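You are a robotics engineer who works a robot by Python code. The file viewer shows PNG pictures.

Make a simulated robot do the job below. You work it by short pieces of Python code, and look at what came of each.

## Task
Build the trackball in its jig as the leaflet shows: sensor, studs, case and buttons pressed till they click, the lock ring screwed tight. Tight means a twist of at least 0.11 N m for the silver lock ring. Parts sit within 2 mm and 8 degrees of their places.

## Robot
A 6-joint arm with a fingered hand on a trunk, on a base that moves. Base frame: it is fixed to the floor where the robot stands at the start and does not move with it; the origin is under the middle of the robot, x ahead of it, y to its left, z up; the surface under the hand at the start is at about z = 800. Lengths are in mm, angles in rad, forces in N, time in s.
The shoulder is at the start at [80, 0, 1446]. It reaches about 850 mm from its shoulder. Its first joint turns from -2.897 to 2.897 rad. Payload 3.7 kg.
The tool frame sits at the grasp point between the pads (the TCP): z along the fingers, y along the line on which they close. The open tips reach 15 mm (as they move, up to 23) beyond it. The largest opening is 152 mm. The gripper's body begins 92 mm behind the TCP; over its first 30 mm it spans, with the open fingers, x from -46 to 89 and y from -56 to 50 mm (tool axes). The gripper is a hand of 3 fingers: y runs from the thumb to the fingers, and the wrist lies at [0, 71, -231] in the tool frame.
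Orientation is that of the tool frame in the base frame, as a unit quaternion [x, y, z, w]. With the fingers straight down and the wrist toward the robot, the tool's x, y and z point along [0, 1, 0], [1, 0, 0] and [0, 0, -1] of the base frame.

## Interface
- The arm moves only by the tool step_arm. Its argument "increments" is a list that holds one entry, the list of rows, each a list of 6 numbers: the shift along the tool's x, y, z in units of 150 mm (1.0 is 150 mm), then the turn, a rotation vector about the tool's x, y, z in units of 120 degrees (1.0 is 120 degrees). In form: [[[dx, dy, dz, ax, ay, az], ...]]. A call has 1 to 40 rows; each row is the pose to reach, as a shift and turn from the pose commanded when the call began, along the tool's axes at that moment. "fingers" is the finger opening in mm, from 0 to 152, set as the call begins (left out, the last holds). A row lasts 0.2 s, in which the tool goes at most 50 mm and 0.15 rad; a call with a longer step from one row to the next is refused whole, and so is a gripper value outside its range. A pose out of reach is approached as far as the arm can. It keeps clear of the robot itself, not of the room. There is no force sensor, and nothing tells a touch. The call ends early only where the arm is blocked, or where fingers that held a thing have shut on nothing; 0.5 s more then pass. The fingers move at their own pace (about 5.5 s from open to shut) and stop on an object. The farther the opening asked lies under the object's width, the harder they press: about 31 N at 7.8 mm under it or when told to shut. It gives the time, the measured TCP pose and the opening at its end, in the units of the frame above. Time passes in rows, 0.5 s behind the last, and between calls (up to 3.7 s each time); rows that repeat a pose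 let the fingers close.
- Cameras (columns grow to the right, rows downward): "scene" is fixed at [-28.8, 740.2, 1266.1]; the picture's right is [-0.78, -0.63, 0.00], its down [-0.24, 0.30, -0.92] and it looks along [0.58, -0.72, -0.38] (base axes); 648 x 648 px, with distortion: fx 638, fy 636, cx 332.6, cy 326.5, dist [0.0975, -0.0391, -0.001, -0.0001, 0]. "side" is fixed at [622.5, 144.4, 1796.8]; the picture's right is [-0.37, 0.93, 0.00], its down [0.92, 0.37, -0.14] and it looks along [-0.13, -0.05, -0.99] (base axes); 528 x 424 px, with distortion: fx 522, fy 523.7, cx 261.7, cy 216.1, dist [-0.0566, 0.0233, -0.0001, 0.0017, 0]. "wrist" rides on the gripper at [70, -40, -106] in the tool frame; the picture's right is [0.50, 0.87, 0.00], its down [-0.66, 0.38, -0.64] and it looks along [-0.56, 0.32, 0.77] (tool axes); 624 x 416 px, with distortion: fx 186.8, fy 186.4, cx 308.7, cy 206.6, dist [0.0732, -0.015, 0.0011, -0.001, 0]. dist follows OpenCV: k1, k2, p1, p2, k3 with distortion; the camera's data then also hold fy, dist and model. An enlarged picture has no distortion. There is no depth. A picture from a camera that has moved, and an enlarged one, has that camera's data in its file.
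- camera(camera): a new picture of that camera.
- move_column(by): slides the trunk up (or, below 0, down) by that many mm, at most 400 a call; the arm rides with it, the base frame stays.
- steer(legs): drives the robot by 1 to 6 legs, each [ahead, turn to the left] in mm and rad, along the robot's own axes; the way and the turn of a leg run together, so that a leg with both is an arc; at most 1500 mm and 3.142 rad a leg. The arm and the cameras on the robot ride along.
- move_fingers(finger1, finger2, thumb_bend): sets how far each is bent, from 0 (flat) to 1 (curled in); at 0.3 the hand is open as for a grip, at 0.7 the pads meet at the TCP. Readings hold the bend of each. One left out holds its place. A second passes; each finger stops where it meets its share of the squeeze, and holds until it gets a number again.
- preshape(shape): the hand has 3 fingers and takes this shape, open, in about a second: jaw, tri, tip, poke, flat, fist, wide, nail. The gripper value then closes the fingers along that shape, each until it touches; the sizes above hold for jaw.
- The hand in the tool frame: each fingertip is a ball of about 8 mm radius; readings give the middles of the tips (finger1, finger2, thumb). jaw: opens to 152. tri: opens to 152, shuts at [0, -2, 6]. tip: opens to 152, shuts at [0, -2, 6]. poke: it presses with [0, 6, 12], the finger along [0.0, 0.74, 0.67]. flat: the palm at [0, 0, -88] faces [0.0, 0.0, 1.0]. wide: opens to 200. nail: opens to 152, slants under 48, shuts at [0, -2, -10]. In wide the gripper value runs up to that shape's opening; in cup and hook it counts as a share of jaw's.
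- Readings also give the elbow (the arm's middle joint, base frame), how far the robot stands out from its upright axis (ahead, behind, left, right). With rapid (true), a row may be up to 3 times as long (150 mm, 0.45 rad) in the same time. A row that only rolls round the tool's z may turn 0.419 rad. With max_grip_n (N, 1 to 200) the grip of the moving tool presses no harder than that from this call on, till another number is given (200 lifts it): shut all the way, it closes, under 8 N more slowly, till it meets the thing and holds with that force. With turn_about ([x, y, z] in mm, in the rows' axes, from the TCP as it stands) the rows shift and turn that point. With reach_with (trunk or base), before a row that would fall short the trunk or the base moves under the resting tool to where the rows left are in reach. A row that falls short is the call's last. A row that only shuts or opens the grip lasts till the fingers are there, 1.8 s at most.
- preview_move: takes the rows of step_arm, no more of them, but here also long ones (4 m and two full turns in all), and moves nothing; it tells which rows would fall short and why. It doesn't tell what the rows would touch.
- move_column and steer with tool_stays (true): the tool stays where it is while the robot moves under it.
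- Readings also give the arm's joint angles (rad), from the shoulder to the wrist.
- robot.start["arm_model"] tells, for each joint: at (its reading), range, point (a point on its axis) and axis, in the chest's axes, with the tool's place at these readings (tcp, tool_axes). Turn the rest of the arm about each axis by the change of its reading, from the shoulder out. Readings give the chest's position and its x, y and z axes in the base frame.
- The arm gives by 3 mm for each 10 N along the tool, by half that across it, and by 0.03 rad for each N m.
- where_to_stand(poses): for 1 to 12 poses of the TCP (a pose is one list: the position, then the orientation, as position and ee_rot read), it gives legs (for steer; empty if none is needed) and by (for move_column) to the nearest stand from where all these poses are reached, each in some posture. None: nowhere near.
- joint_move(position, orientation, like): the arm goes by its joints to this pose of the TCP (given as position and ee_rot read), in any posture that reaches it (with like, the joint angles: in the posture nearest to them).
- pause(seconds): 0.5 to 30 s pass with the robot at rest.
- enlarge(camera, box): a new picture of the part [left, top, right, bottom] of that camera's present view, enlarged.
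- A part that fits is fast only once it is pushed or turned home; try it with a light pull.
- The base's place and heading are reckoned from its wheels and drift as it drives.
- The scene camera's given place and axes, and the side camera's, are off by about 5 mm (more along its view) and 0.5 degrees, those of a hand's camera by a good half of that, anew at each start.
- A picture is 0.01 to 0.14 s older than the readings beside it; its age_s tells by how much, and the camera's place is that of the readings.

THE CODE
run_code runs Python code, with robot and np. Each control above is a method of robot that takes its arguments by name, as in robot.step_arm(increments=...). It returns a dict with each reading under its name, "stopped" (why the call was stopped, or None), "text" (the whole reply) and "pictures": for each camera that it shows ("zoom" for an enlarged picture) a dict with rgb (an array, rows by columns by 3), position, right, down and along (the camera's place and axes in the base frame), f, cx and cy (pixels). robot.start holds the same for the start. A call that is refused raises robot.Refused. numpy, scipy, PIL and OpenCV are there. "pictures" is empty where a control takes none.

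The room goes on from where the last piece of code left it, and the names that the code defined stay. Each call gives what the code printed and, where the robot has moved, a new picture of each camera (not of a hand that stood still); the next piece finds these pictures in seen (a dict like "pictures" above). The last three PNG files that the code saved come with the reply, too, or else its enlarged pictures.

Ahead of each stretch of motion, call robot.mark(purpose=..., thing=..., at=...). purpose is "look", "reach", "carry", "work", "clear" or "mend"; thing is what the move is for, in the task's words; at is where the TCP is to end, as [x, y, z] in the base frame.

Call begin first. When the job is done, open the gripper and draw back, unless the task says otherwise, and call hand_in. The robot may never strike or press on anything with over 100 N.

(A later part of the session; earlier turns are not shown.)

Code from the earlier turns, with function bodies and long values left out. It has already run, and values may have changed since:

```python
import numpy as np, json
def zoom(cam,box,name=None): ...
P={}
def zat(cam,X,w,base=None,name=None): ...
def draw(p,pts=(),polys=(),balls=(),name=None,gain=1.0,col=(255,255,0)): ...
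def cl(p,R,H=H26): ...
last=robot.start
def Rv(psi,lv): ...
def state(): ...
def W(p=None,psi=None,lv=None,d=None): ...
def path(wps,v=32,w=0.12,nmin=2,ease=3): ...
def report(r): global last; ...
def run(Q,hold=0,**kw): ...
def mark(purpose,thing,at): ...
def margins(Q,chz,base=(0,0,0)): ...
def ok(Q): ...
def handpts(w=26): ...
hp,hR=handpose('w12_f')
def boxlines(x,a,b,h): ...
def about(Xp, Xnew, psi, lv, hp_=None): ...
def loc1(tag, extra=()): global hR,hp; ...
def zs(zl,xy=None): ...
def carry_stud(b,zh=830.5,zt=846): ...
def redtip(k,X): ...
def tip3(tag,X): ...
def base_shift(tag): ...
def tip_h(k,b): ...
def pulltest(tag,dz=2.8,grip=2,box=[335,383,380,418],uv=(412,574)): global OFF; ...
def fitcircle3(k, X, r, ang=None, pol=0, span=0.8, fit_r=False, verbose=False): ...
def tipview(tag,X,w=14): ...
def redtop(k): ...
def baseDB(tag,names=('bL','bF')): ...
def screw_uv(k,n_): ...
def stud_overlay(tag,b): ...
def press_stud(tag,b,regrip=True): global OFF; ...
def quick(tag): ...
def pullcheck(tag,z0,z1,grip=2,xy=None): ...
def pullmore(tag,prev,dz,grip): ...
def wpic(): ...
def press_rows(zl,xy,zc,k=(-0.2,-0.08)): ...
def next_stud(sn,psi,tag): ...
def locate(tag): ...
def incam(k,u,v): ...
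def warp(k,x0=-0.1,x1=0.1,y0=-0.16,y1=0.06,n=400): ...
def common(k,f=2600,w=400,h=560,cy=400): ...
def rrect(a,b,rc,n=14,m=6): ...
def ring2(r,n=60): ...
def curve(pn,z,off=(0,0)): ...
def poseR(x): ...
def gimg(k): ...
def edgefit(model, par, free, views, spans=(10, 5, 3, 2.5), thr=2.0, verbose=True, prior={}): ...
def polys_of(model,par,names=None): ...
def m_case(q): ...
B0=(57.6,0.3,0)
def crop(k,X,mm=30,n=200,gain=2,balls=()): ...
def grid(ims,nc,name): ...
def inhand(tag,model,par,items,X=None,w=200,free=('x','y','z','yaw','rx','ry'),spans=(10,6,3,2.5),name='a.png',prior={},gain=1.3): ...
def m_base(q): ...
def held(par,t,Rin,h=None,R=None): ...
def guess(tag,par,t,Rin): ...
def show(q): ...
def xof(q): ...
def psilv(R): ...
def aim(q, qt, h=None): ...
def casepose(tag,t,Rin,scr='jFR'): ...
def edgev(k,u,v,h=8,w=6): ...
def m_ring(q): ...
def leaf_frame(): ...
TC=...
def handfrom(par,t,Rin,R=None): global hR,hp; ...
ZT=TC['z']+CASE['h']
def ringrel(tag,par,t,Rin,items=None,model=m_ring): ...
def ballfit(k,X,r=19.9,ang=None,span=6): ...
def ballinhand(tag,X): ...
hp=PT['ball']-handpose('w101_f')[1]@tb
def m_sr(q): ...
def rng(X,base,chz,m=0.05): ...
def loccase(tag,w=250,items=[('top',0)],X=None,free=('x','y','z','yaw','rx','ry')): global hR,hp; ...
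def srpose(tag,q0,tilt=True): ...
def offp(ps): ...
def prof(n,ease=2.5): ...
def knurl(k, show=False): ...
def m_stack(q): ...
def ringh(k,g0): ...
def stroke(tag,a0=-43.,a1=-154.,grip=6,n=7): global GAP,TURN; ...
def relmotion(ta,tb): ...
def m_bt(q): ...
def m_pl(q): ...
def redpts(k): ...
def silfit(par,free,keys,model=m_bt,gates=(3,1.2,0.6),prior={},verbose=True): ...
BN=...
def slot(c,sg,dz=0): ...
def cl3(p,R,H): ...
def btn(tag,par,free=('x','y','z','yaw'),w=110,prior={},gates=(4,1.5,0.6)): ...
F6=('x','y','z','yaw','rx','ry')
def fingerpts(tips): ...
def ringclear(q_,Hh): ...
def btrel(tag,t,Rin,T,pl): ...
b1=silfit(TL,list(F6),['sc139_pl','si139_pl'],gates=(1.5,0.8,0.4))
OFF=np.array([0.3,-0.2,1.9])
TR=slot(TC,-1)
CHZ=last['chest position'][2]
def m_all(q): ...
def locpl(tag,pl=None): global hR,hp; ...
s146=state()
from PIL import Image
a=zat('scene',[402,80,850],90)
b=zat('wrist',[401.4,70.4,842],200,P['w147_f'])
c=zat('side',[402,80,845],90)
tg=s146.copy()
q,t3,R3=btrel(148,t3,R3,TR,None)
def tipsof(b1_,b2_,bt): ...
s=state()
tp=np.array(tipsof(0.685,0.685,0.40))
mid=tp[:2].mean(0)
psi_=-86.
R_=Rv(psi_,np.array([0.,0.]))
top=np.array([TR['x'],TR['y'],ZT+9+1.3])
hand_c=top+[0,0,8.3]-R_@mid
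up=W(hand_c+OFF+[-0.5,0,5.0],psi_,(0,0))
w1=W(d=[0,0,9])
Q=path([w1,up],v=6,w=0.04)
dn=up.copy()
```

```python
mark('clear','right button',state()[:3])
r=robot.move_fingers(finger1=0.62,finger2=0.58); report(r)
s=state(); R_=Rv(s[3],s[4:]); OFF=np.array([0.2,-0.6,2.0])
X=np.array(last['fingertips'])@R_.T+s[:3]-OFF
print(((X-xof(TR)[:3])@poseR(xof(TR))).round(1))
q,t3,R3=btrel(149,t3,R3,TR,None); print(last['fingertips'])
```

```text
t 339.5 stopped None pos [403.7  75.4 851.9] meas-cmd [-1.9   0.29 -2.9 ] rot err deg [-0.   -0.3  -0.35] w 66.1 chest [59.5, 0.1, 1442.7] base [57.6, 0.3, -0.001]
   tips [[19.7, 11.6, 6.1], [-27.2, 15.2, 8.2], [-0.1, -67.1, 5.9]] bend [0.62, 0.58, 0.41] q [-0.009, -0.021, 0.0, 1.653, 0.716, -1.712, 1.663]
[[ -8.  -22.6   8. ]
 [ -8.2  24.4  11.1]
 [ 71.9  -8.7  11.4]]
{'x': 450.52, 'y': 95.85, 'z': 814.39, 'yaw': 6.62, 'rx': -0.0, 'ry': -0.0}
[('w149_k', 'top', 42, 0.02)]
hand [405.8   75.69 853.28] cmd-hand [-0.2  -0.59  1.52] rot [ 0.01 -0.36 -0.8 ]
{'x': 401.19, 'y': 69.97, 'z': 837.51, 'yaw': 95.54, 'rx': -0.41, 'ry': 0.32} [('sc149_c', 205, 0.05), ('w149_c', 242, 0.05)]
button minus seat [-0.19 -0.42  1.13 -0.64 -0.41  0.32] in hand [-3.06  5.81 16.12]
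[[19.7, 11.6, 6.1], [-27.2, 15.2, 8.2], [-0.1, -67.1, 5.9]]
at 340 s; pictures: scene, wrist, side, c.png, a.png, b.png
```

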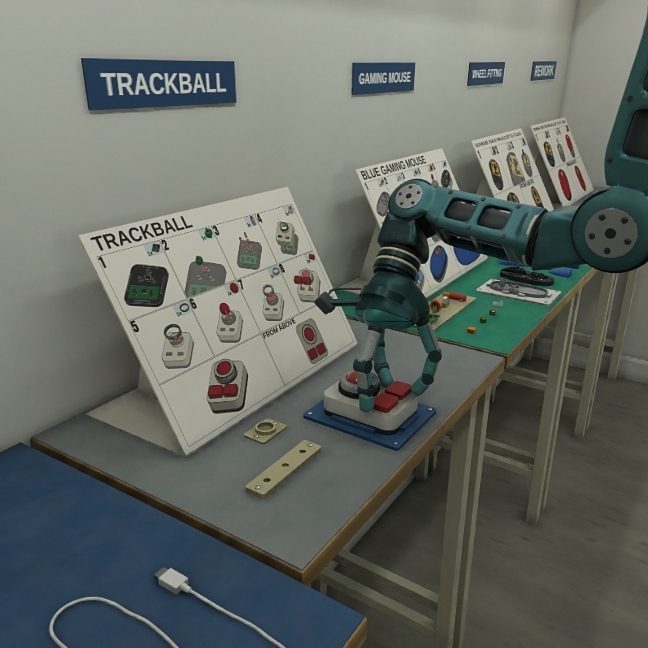

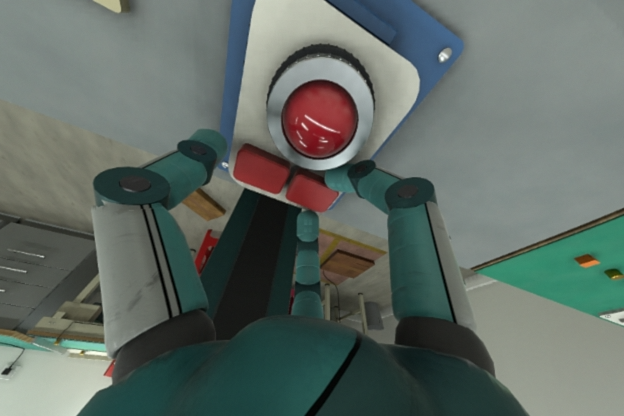

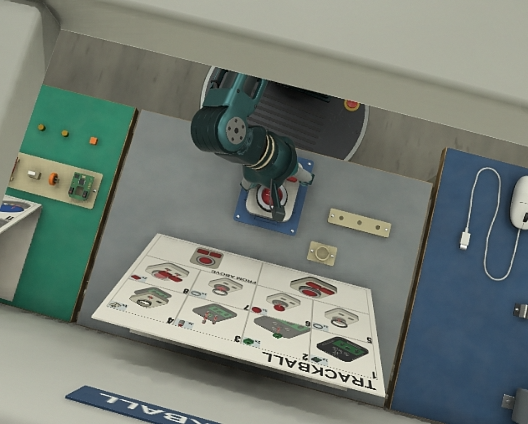

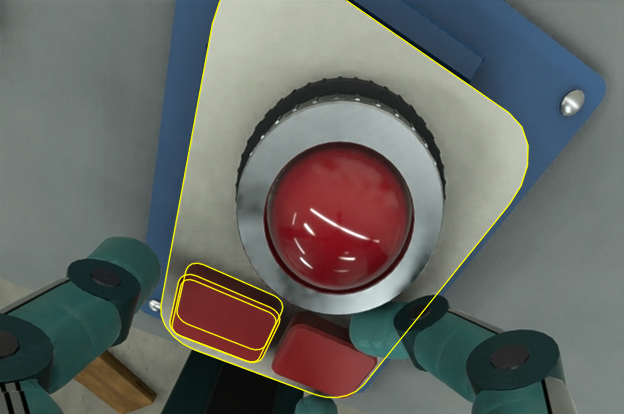

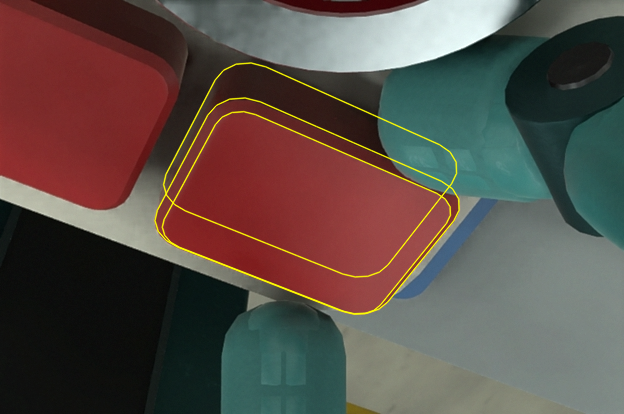

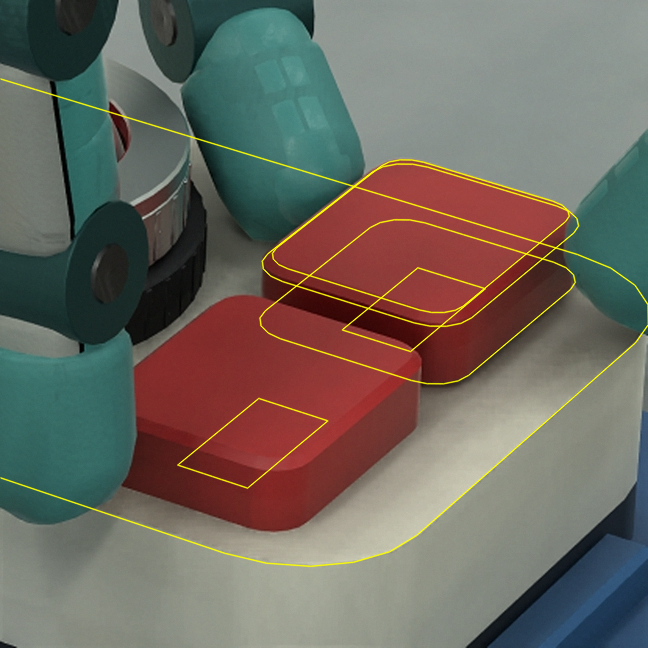

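```python
s=state(); RT=poseR(xof(TR)); L0=((np.array(last['fingertips'][0])@R_.T+s[:3]-OFF)-xof(TR)[:3])@RT
def at(L): return W(d=RT@(np.array(L,float)-L0))
wps=[at([-8,-22.8,17]),at([-6.5,-18,23.5]),at([-1,-2.5,24]),at([0,0,20.5])]
dn=at([0,0,9.3]); s150=at([0,0,18.1])
Q=path(wps,v=8)
print([ringclear(q_,fingerpts(last['fingertips'])) for q_ in Q],margins(np.vstack([Q,dn]),CHZ,B0))
for q_ in Q: print(((q_[:3]-s[:3])@RT+L0).round(1))
print(ok(np.vstack([Q,dn])))
```

```text
[2.5, 3.5, 6.6, 10.9, 13.9, 14.4, 13.0] [0.27 0.26 0.24 0.24 0.24 0.25 0.25 0.29]
[ -8.  -22.7  10.6]
[ -8.  -22.8  15.8]
[ -7.1 -19.8  22.6]
[ -4.7 -12.7  23.8]
[-2.1 -5.4 24. ]
[-0.4 -0.9 22.9]
[-0.   0.  20.5]
True
at 340 s; pictures: scene, wrist, side
```

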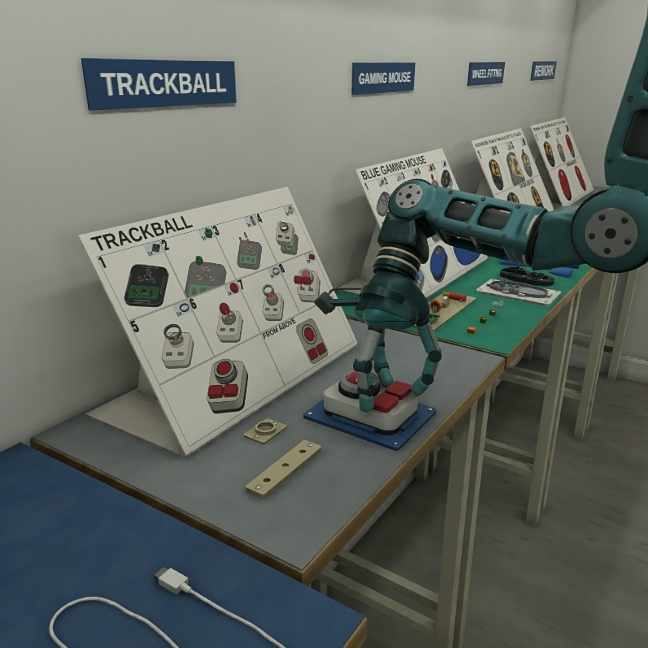

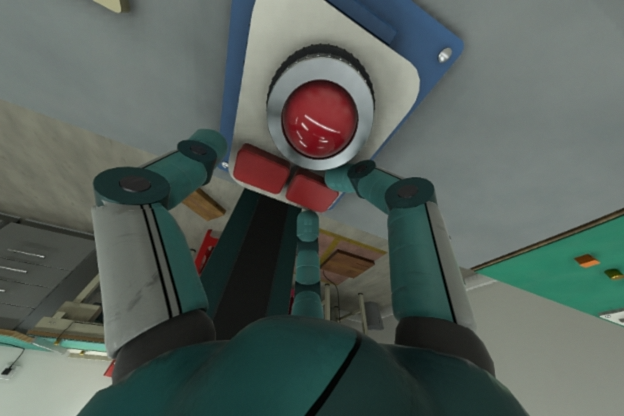

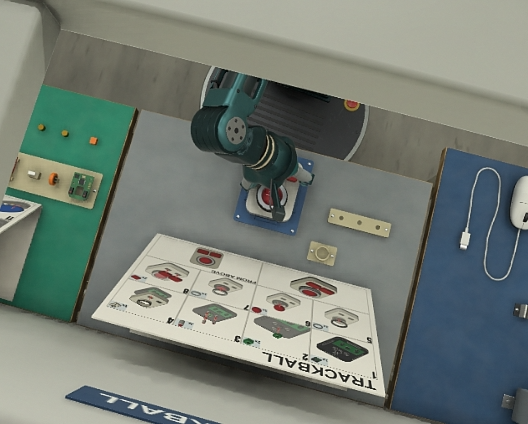

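```python
Q2=np.array([at([0,0,z]) for z in (18.3,16.3,14.3,12.3,10.6,9.3)])
mark('work','right button',dn[:3])
r=run(np.vstack([Q,Q2]))
def btabs(tag,q0):
    locpl(tag); kw,ks=f'w{tag}_c',f'sc{tag}_c'; P[kw]=zat('wrist',np.array(xof(q0)[:3])+[0,0,5],110,P[f'w{tag}_f']); P[ks]=zat('scene',[399,90,842],56)
    q=silfit(q0,['x','y','z'],[ks,kw],gates=(2,1),verbose=False); q=silfit(q,list(F6),[ks,kw],gates=(1,0.6,0.4))
    draw(kw,polys=polys_of(m_bt,q),name='a.png',gain=1.4); draw(ks,polys=polys_of(m_bt,q),name='b.png',gain=1.6)
    print('button minus seat',(np.array(xof(q))-xof(TR)).round(2)); print('tips',((np.array(last['fingertips'])@hR.T+hp-xof(TR)[:3])@RT).round(1).tolist()); return q
q=btabs(150,TR)
```

```text
t 342.6 stopped None pos [384.   78.7 859. ] meas-cmd [ 1.71 -1.92  2.94] rot err deg [-0.23 -1.12 -0.46] w 64.2 chest [59.2, -0.9, 1442.1] base [57.6, 0.3, -0.001]
   tips [[16.7, 9.6, 3.5], [-29.1, 17.4, 7.0], [-0.1, -67.1, 5.9]] bend [0.65, 0.57, 0.41] q [-0.028, -0.089, 0.0, 1.749, 0.714, -1.707, 1.688]
{'x': 449.98, 'y': 95.69, 'z': 814.44, 'yaw': 6.55, 'rx': -0.0, 'ry': -0.13}
[('w150_k', 'top', 52, 0.01)]
hand [386.55  79.61 859.36] cmd-hand [-4.26  1.   -3.31] rot [-0.18 -1.14 -0.9 ]
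{'x': 401.31, 'y': 70.34, 'z': 836.3, 'yaw': 95.7, 'rx': -0.1, 'ry': 0.47} [('sc150_c', 183, 0.02), ('w150_c', 191, 0.04)]
button minus seat [-0.08 -0.05 -0.07 -0.48 -0.1   0.47]
tips [[-0.2, -1.7, 17.9], [-3.9, 44.8, 18.5], [77.7, 8.5, 17.7]]
at 343 s; pictures: scene, wrist, side, c.png, a.png, b.png
```

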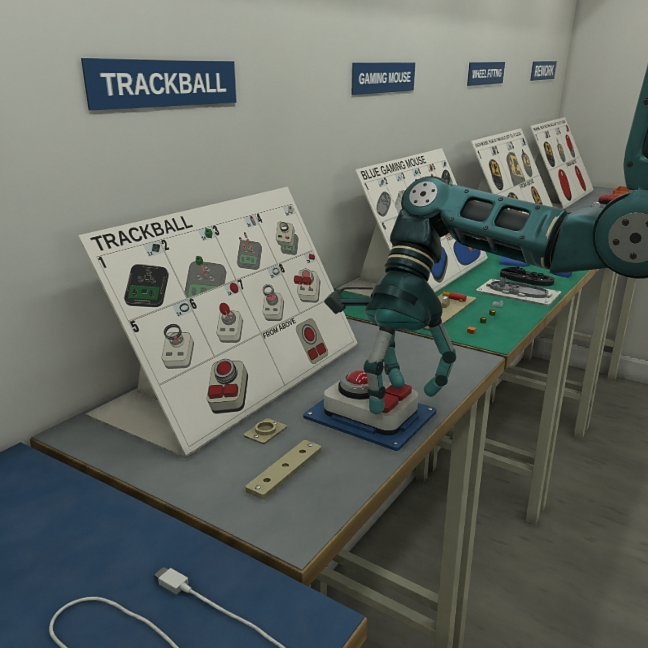

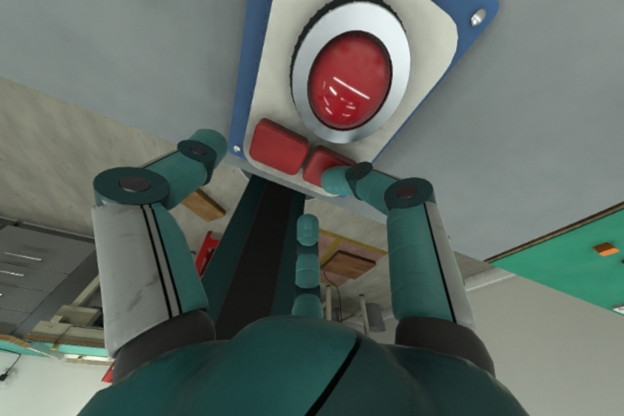

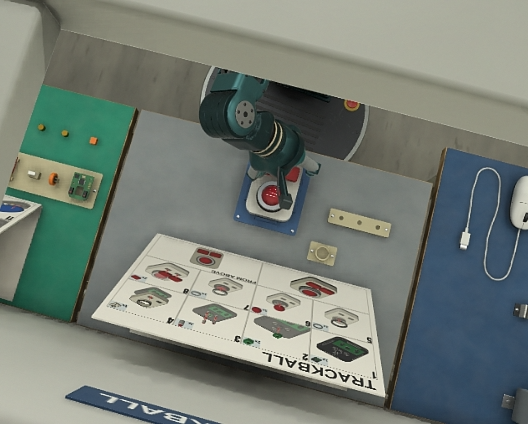

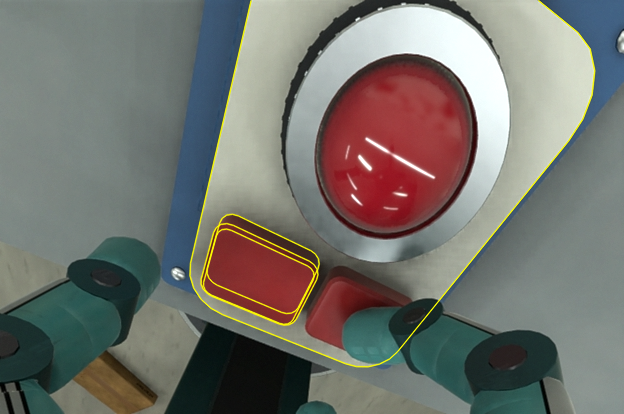

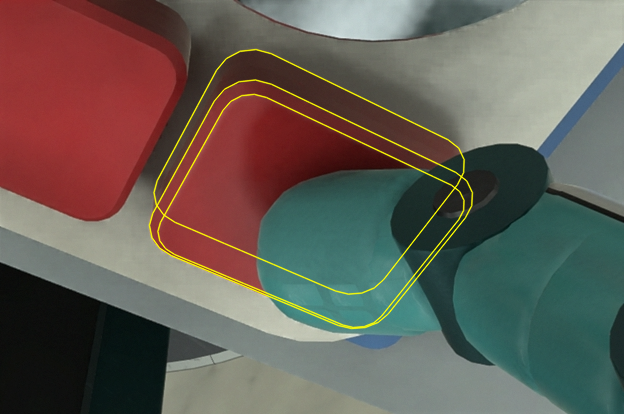

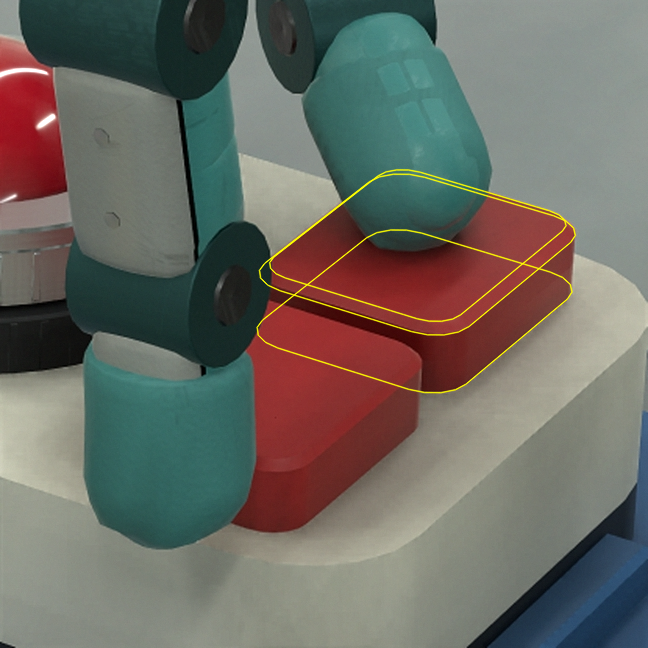

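```python
tg=W(d=[0,0,22]); mark('clear','right button',tg[:3])
r=run(path([tg],v=10))
q=btabs(151,TR)
P['sf']=zat('scene',[399,90,838],50); P['tf']=zat('side',[399,90,838],44)
```

```text
t 343.9 stopped None pos [381.2  80.5 876.4] meas-cmd [-1.09 -0.12 -1.66] rot err deg [ 0.   -0.43 -0.24] w 65.8 chest [59.6, 0.1, 1441.1] base [57.6, 0.3, -0.001]
   tips [[20.2, 10.4, 5.3], [-29.1, 17.4, 7.0], [-0.1, -67.1, 5.9]] bend [0.63, 0.57, 0.41] q [-0.028, -0.091, 0.0, 1.813, 0.726, -1.766, 1.74]
{'x': 451.29, 'y': 95.25, 'z': 814.88, 'yaw': 6.52, 'rx': 0.01, 'ry': -0.05}
[('w151_k', 'top', 50, 0.02)]
hand [382.85  81.2  876.12] cmd-hand [-0.57 -0.59  1.93] rot [-0.01 -0.34 -0.75]
{'x': 401.36, 'y': 70.28, 'z': 836.39, 'yaw': 95.77, 'rx': -0.01, 'ry': 0.09} [('sc151_c', 255, 0.01), ('w151_c', 178, 0.04)]
button minus seat [-0.03 -0.11  0.02 -0.41 -0.01  0.09]
tips [[0.8, -1.3, 32.2], [-2.0, 48.3, 35.7], [79.7, 12.3, 34.7]]
at 344 s; pictures: scene, wrist, side, c.png, a.png, b.png
```

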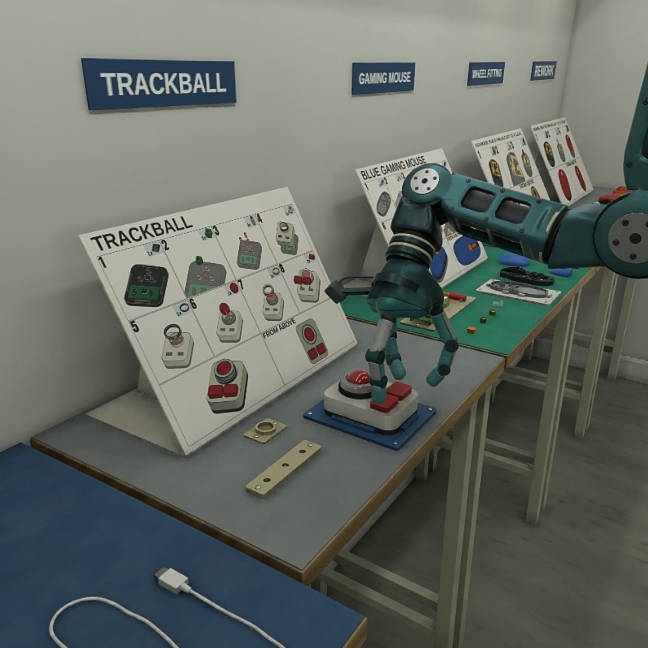

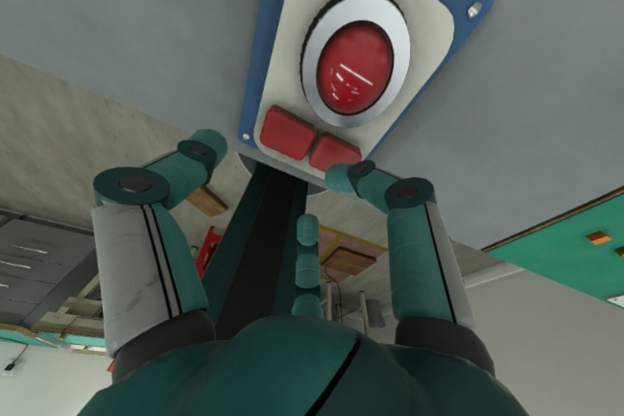

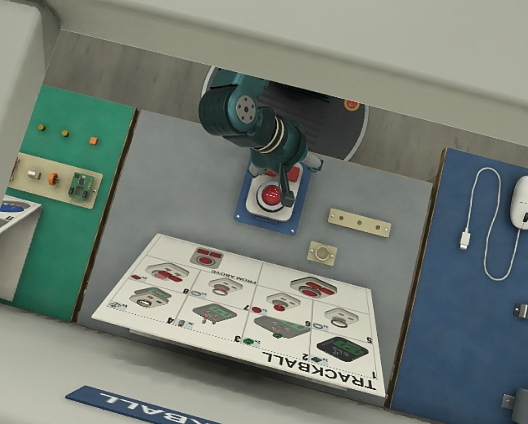

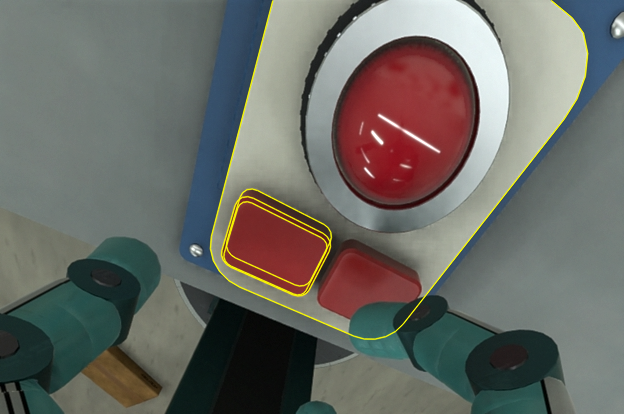

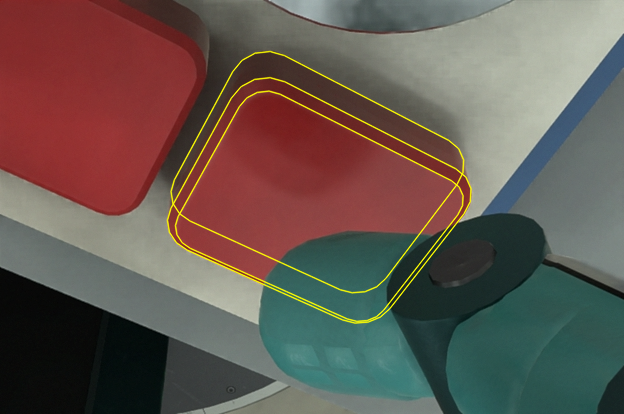

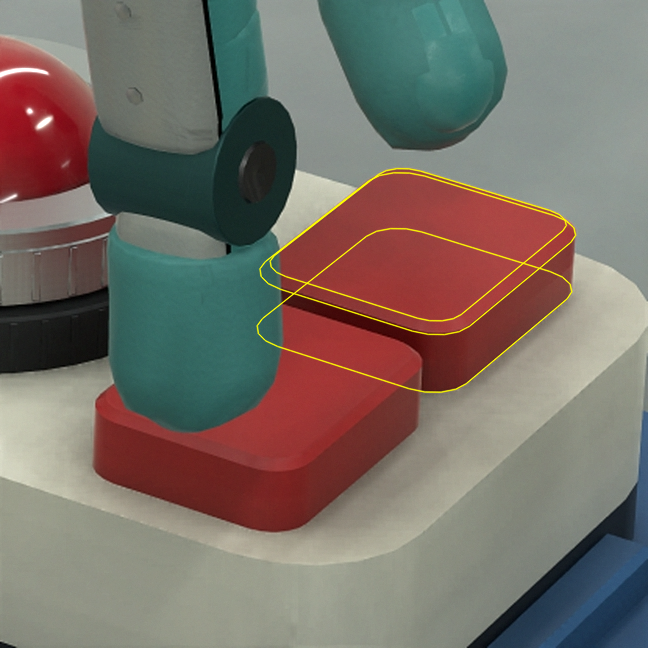

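```python
w1=W(d=[0,0,40]); tg=W([375,60,985],-100,(2,0))
Q=path([w1,tg],v=28)
m=margins(Q,CHZ,B0); print(m, [round(float(np.min(cl(q_[:3],Rv(q_[3],q_[4:]),handpts(152)))),1) if not isinstance(cl(q_[:3],Rv(q_[3],q_[4:]),handpts(152)),dict) else cl(q_[:3],Rv(q_[3],q_[4:]),handpts(152)) for q_ in Q])
print([ringclear(q_,fingerpts(tipsof(b,b,0.3))) for q_ in Q[:2] for b in (0.6,0.5,0.4,0.3)])
```

```text
Traceback (most recent call last):
  File "code217", line 4, in <module>
    m=margins(Q,CHZ,B0); print(m, [round(float(np.min(cl(q_[:3],Rv(q_[3],q_[4:]),handpts(152)))),1) if not isinstance(cl(q_[:3],Rv(q_[3],q_[4:]),handpts(152)),dict) else cl(q_[:3],Rv(q_[3],q_[4:]),handpts(152)) for q_ in Q])
                                               ~~~~~~^^^^^^^^^^^^^^^^^^^^^^^^^^^^^^^^^^^^^^^^^^
ValueError: setting an array element with a sequence. The requested array has an inhomogeneous shape after 1 dimensions. The detected shape was (2,) + inhomogeneous part.
at 344 s; pictures: none, as the robot has not moved
```

```python
print(m)
for q_ in Q: print(q_.round(1),cl(q_[:3],Rv(q_[3],q_[4:]),handpts(152)))
print([ringclear(q_,fingerpts(tipsof(b,b,0.3))) for q_ in Q[:2] for b in (0.6,0.5,0.4,0.3)])
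```

```text
[0.2  0.14 0.08 0.05 0.05 0.04]
[382.3  80.6 887.3 -87.9   6.4  -0.4] (np.float64(124.97922608471504), array([73., 42.,  6.]))
[382.3  80.6 905.8 -87.9   6.4  -0.4] (np.float64(134.21555888863554), array([73., 42.,  6.]))
[381.7  78.9 933.4 -88.9   6.   -0.4] (np.float64(149.69015027870273), array([73., 42.,  6.]))
[378.8  70.6 959.7 -93.8   4.3  -0.2] (np.float64(170.95912565919377), array([73., 42.,  6.]))
[376.3  63.6 976.6 -97.9   2.8  -0.1] (np.float64(186.6163944586039), array([73., 42.,  6.]))
[ 375.   60.  985. -100.    2.    0.] (np.float64(194.64142666794092), array([73., 42.,  6.]))
[24.5, 18.3, 17.3, 22.4, 38.5, 33.5, 32.0, 34.6]
at 344 s; pictures: none, as the robot has not moved
```

```python
for p_,ps,lv in (([382,70,975],-100,(6.4,0)),([382,70,975],-115,(6.4,0)),([400,60,975],-110,(6.4,0)),([382,70,975],-110,(12,0)),([382,70,975],-115,(0,0)),([410,60,975],-115,(0,0))):
    Q=path([W(d=[0,0,35],psi=-94),W(p_,ps,lv)],v=28); print(p_,ps,lv,margins(Q,CHZ,B0),min(cl(q_[:3],Rv(q_[3],q_[4:]),handpts(152))[0] for q_ in Q).round())
```

```text
[382, 70, 975] -100 (6.4, 0) [0.22 0.2  0.16 0.11 0.07 0.04] 126.0
[382, 70, 975] -115 (6.4, 0) [0.21 0.19 0.18 0.18 0.18 0.18 0.18] 125.0
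[400, 60, 975] -110 (6.4, 0) [0.21 0.19 0.17 0.15 0.13 0.12] 126.0
[382, 70, 975] -110 (12, 0) [0.21 0.19 0.17 0.12 0.08 0.07] 126.0
[382, 70, 975] -115 (0, 0) [0.21 0.19 0.19 0.21 0.24 0.27 0.26] 125.0
[410, 60, 975] -115 (0, 0) [0.21 0.19 0.19 0.2  0.23 0.24 0.26] 125.0
at 344 s; pictures: none, as the robot has not moved
```

```python
tg=W([382,70,975],-115,(0,0)); Q=path([W(d=[0,0,35],psi=-94),tg],v=12,w=0.06); print(len(Q),margins(Q,CHZ,B0).min())
mark('clear','trackball',tg[:3])
r=run(Q,fingers=152,max_grip_n=200)
P['sf']=zat('scene',[399,90,838],50); P['tf']=zat('side',[399,90,838],44)
qR=silfit(TR,['z','yaw','rx','ry','y'],['sf'],gates=(1,0.6,0.4)); qL=silfit(b1,['z','yaw','rx','ry','y'],['sf'],gates=(1,0.6,0.4))
a=zat('scene',[432,93,835],120); c=zoom('scene',[80,180,360,460]); b=zoom('wrist',[170,0,470,200])
for n,p in zip('abc',(a,b,c)): Image.fromarray(np.clip(p['rgb']*1.3,0,255).astype(np.uint8)).save(n+'.png')
```

```text
12 0.18660148855193515
t 346.6 stopped None pos [381.1  68.4 972.5] meas-cmd [-0.9 -1.6 -2.5] rot err deg [ 0.02  0.11 -0.18] w 152.1 chest [59.6, -0.1, 1441.1] base [57.6, 0.3, -0.001]
   tips [[72.4, 42.5, 6.0], [-73.1, 42.1, 6.4], [-0.1, -84.8, 6.3]] bend [0.3, 0.3, 0.3] q [-0.023, -0.197, 0.0, 2.299, 0.62, -1.71, 2.248]
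{'z': 836.3, 'yaw': 95.97, 'rx': 0.23, 'ry': -0.32, 'y': 70.09} [('sf', 318, 0.03)]
{'z': 836.06, 'yaw': -83.56, 'rx': 0.22, 'ry': -0.42, 'y': 109.46} [('sf', 335, 0.03)]
at 347 s; pictures: scene, wrist, side, a.png, b.png, c.png
```

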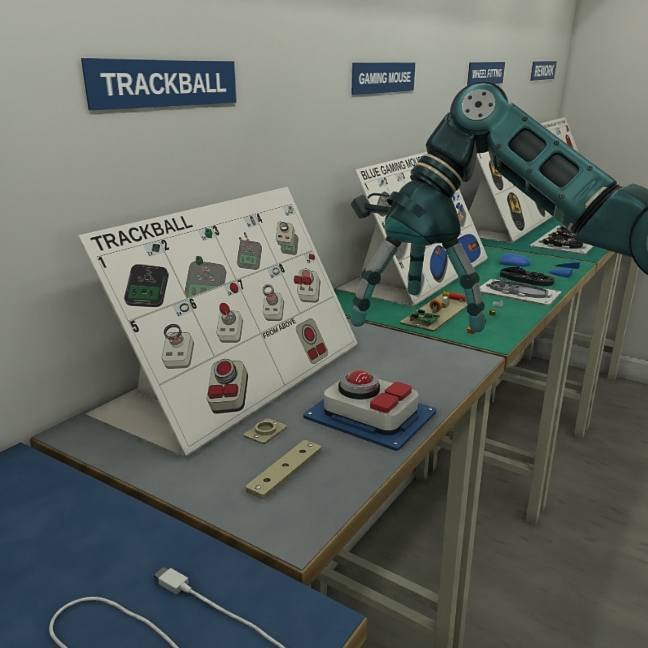

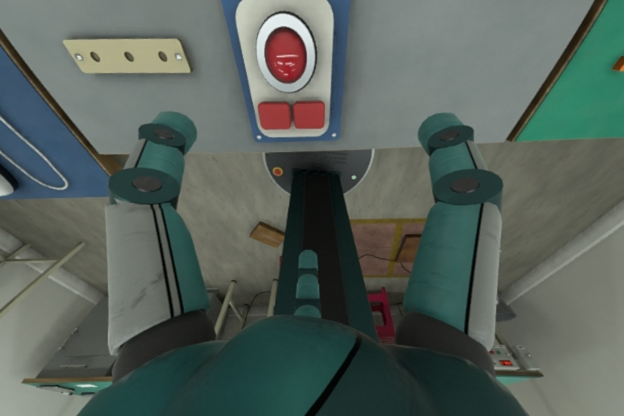

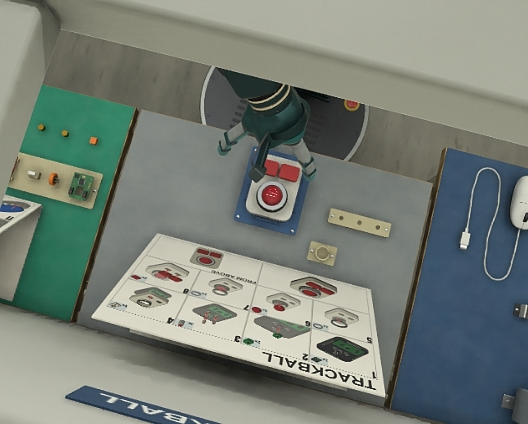

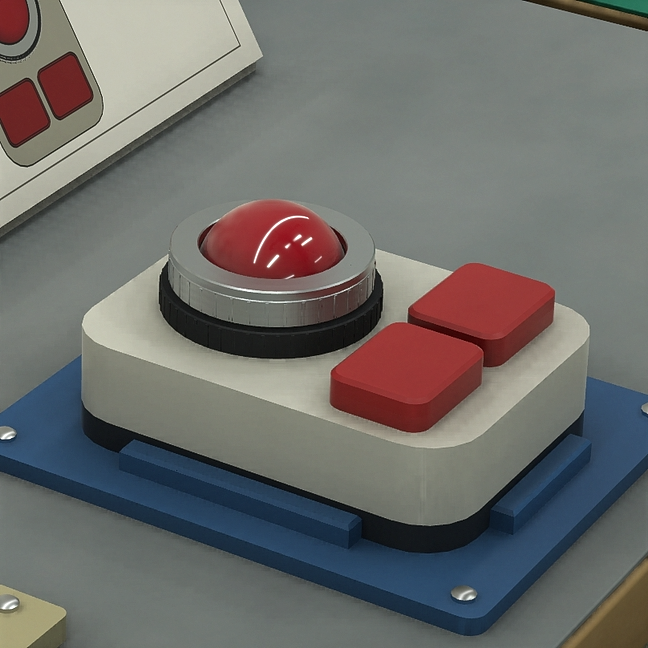

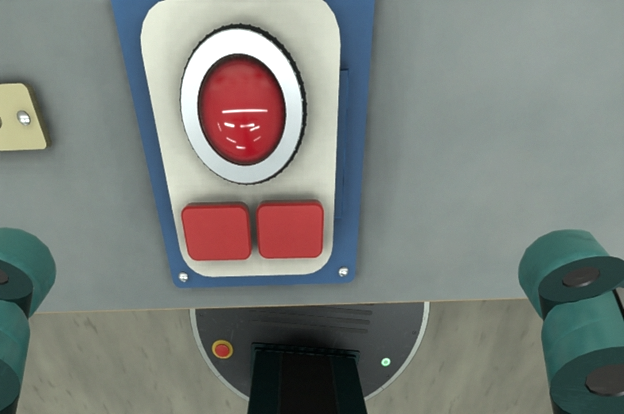

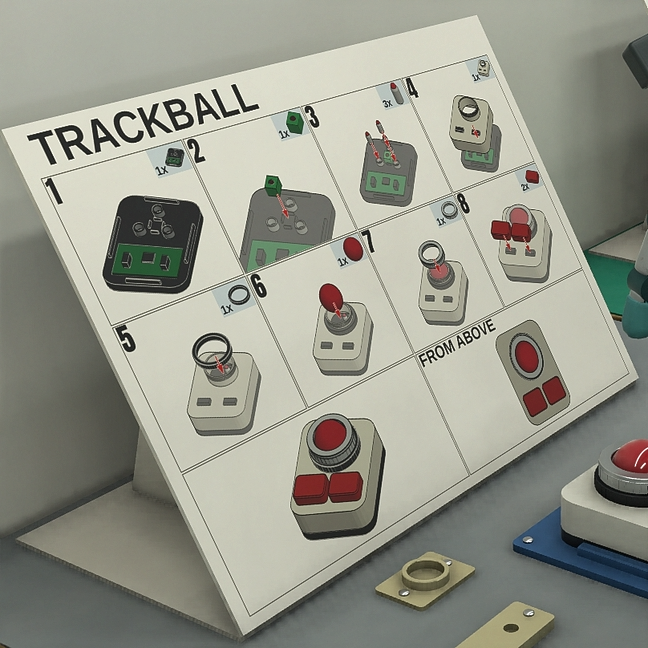

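```python
for nm,q0 in (('right',TR),('left',b1)):
    qq=silfit(q0,list(F6),['sf','tf'],gates=(1.5,0.8,0.5)); print(nm, round(qq['z']-ZT,2))
P['rf']=zat('scene',[TC['x'],TC['y'],848],56)
try: print(ringh('rf',7.95))
except Exception as e: print(e)
Image.fromarray(np.clip(P['sf']['rgb']*1.5,0,255).astype(np.uint8)).save('a.png'); Image.fromarray(np.clip(P['rf']['rgb']*1.5,0,255).astype(np.uint8)).save('b.png')
```

```text
{'x': 401.13, 'y': 70.4, 'z': 836.54, 'yaw': 96.02, 'rx': 0.32, 'ry': -0.32} [('sf', 318, 0.03), ('tf', 145, 0.06)]
right 0.16
{'x': 396.53, 'y': 110.09, 'z': 836.61, 'yaw': -83.77, 'rx': -0.06, 'ry': -0.25} [('sf', 338, 0.04), ('tf', 251, 0.03)]
left 0.24
7.944165579427962
at 347 s; pictures: a.png, b.png
```

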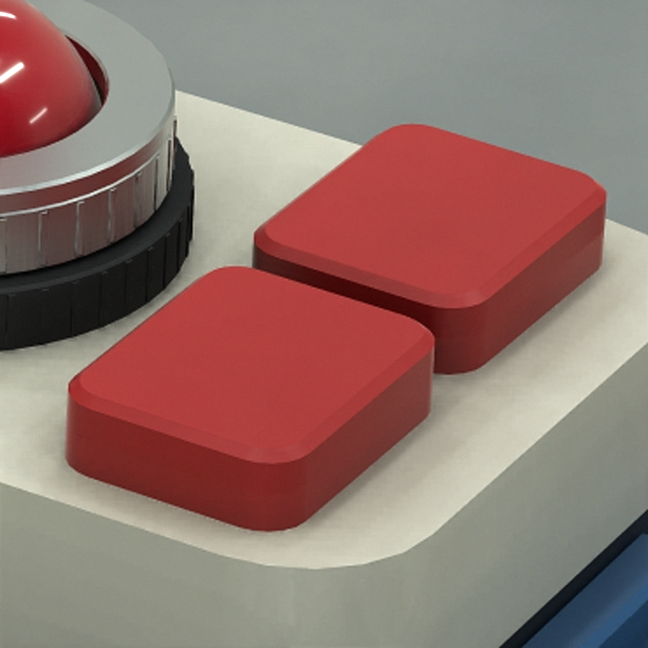

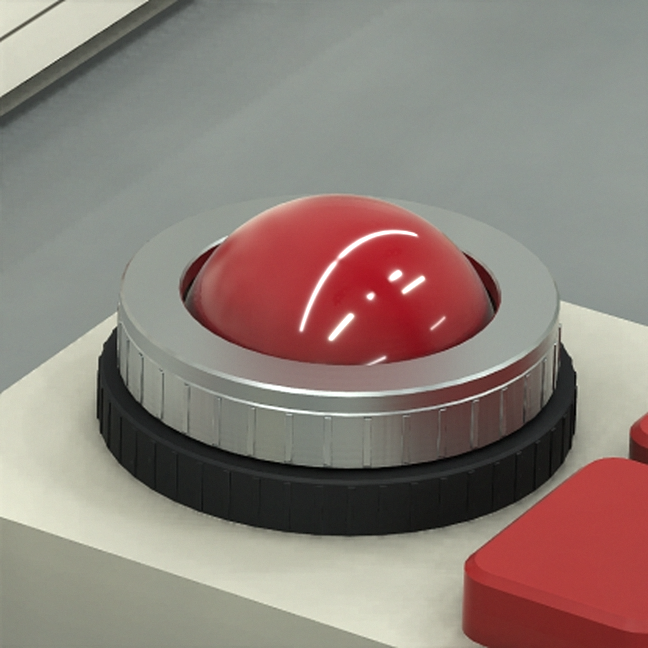

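Request:
hand_in()

```text
Handed in.
```

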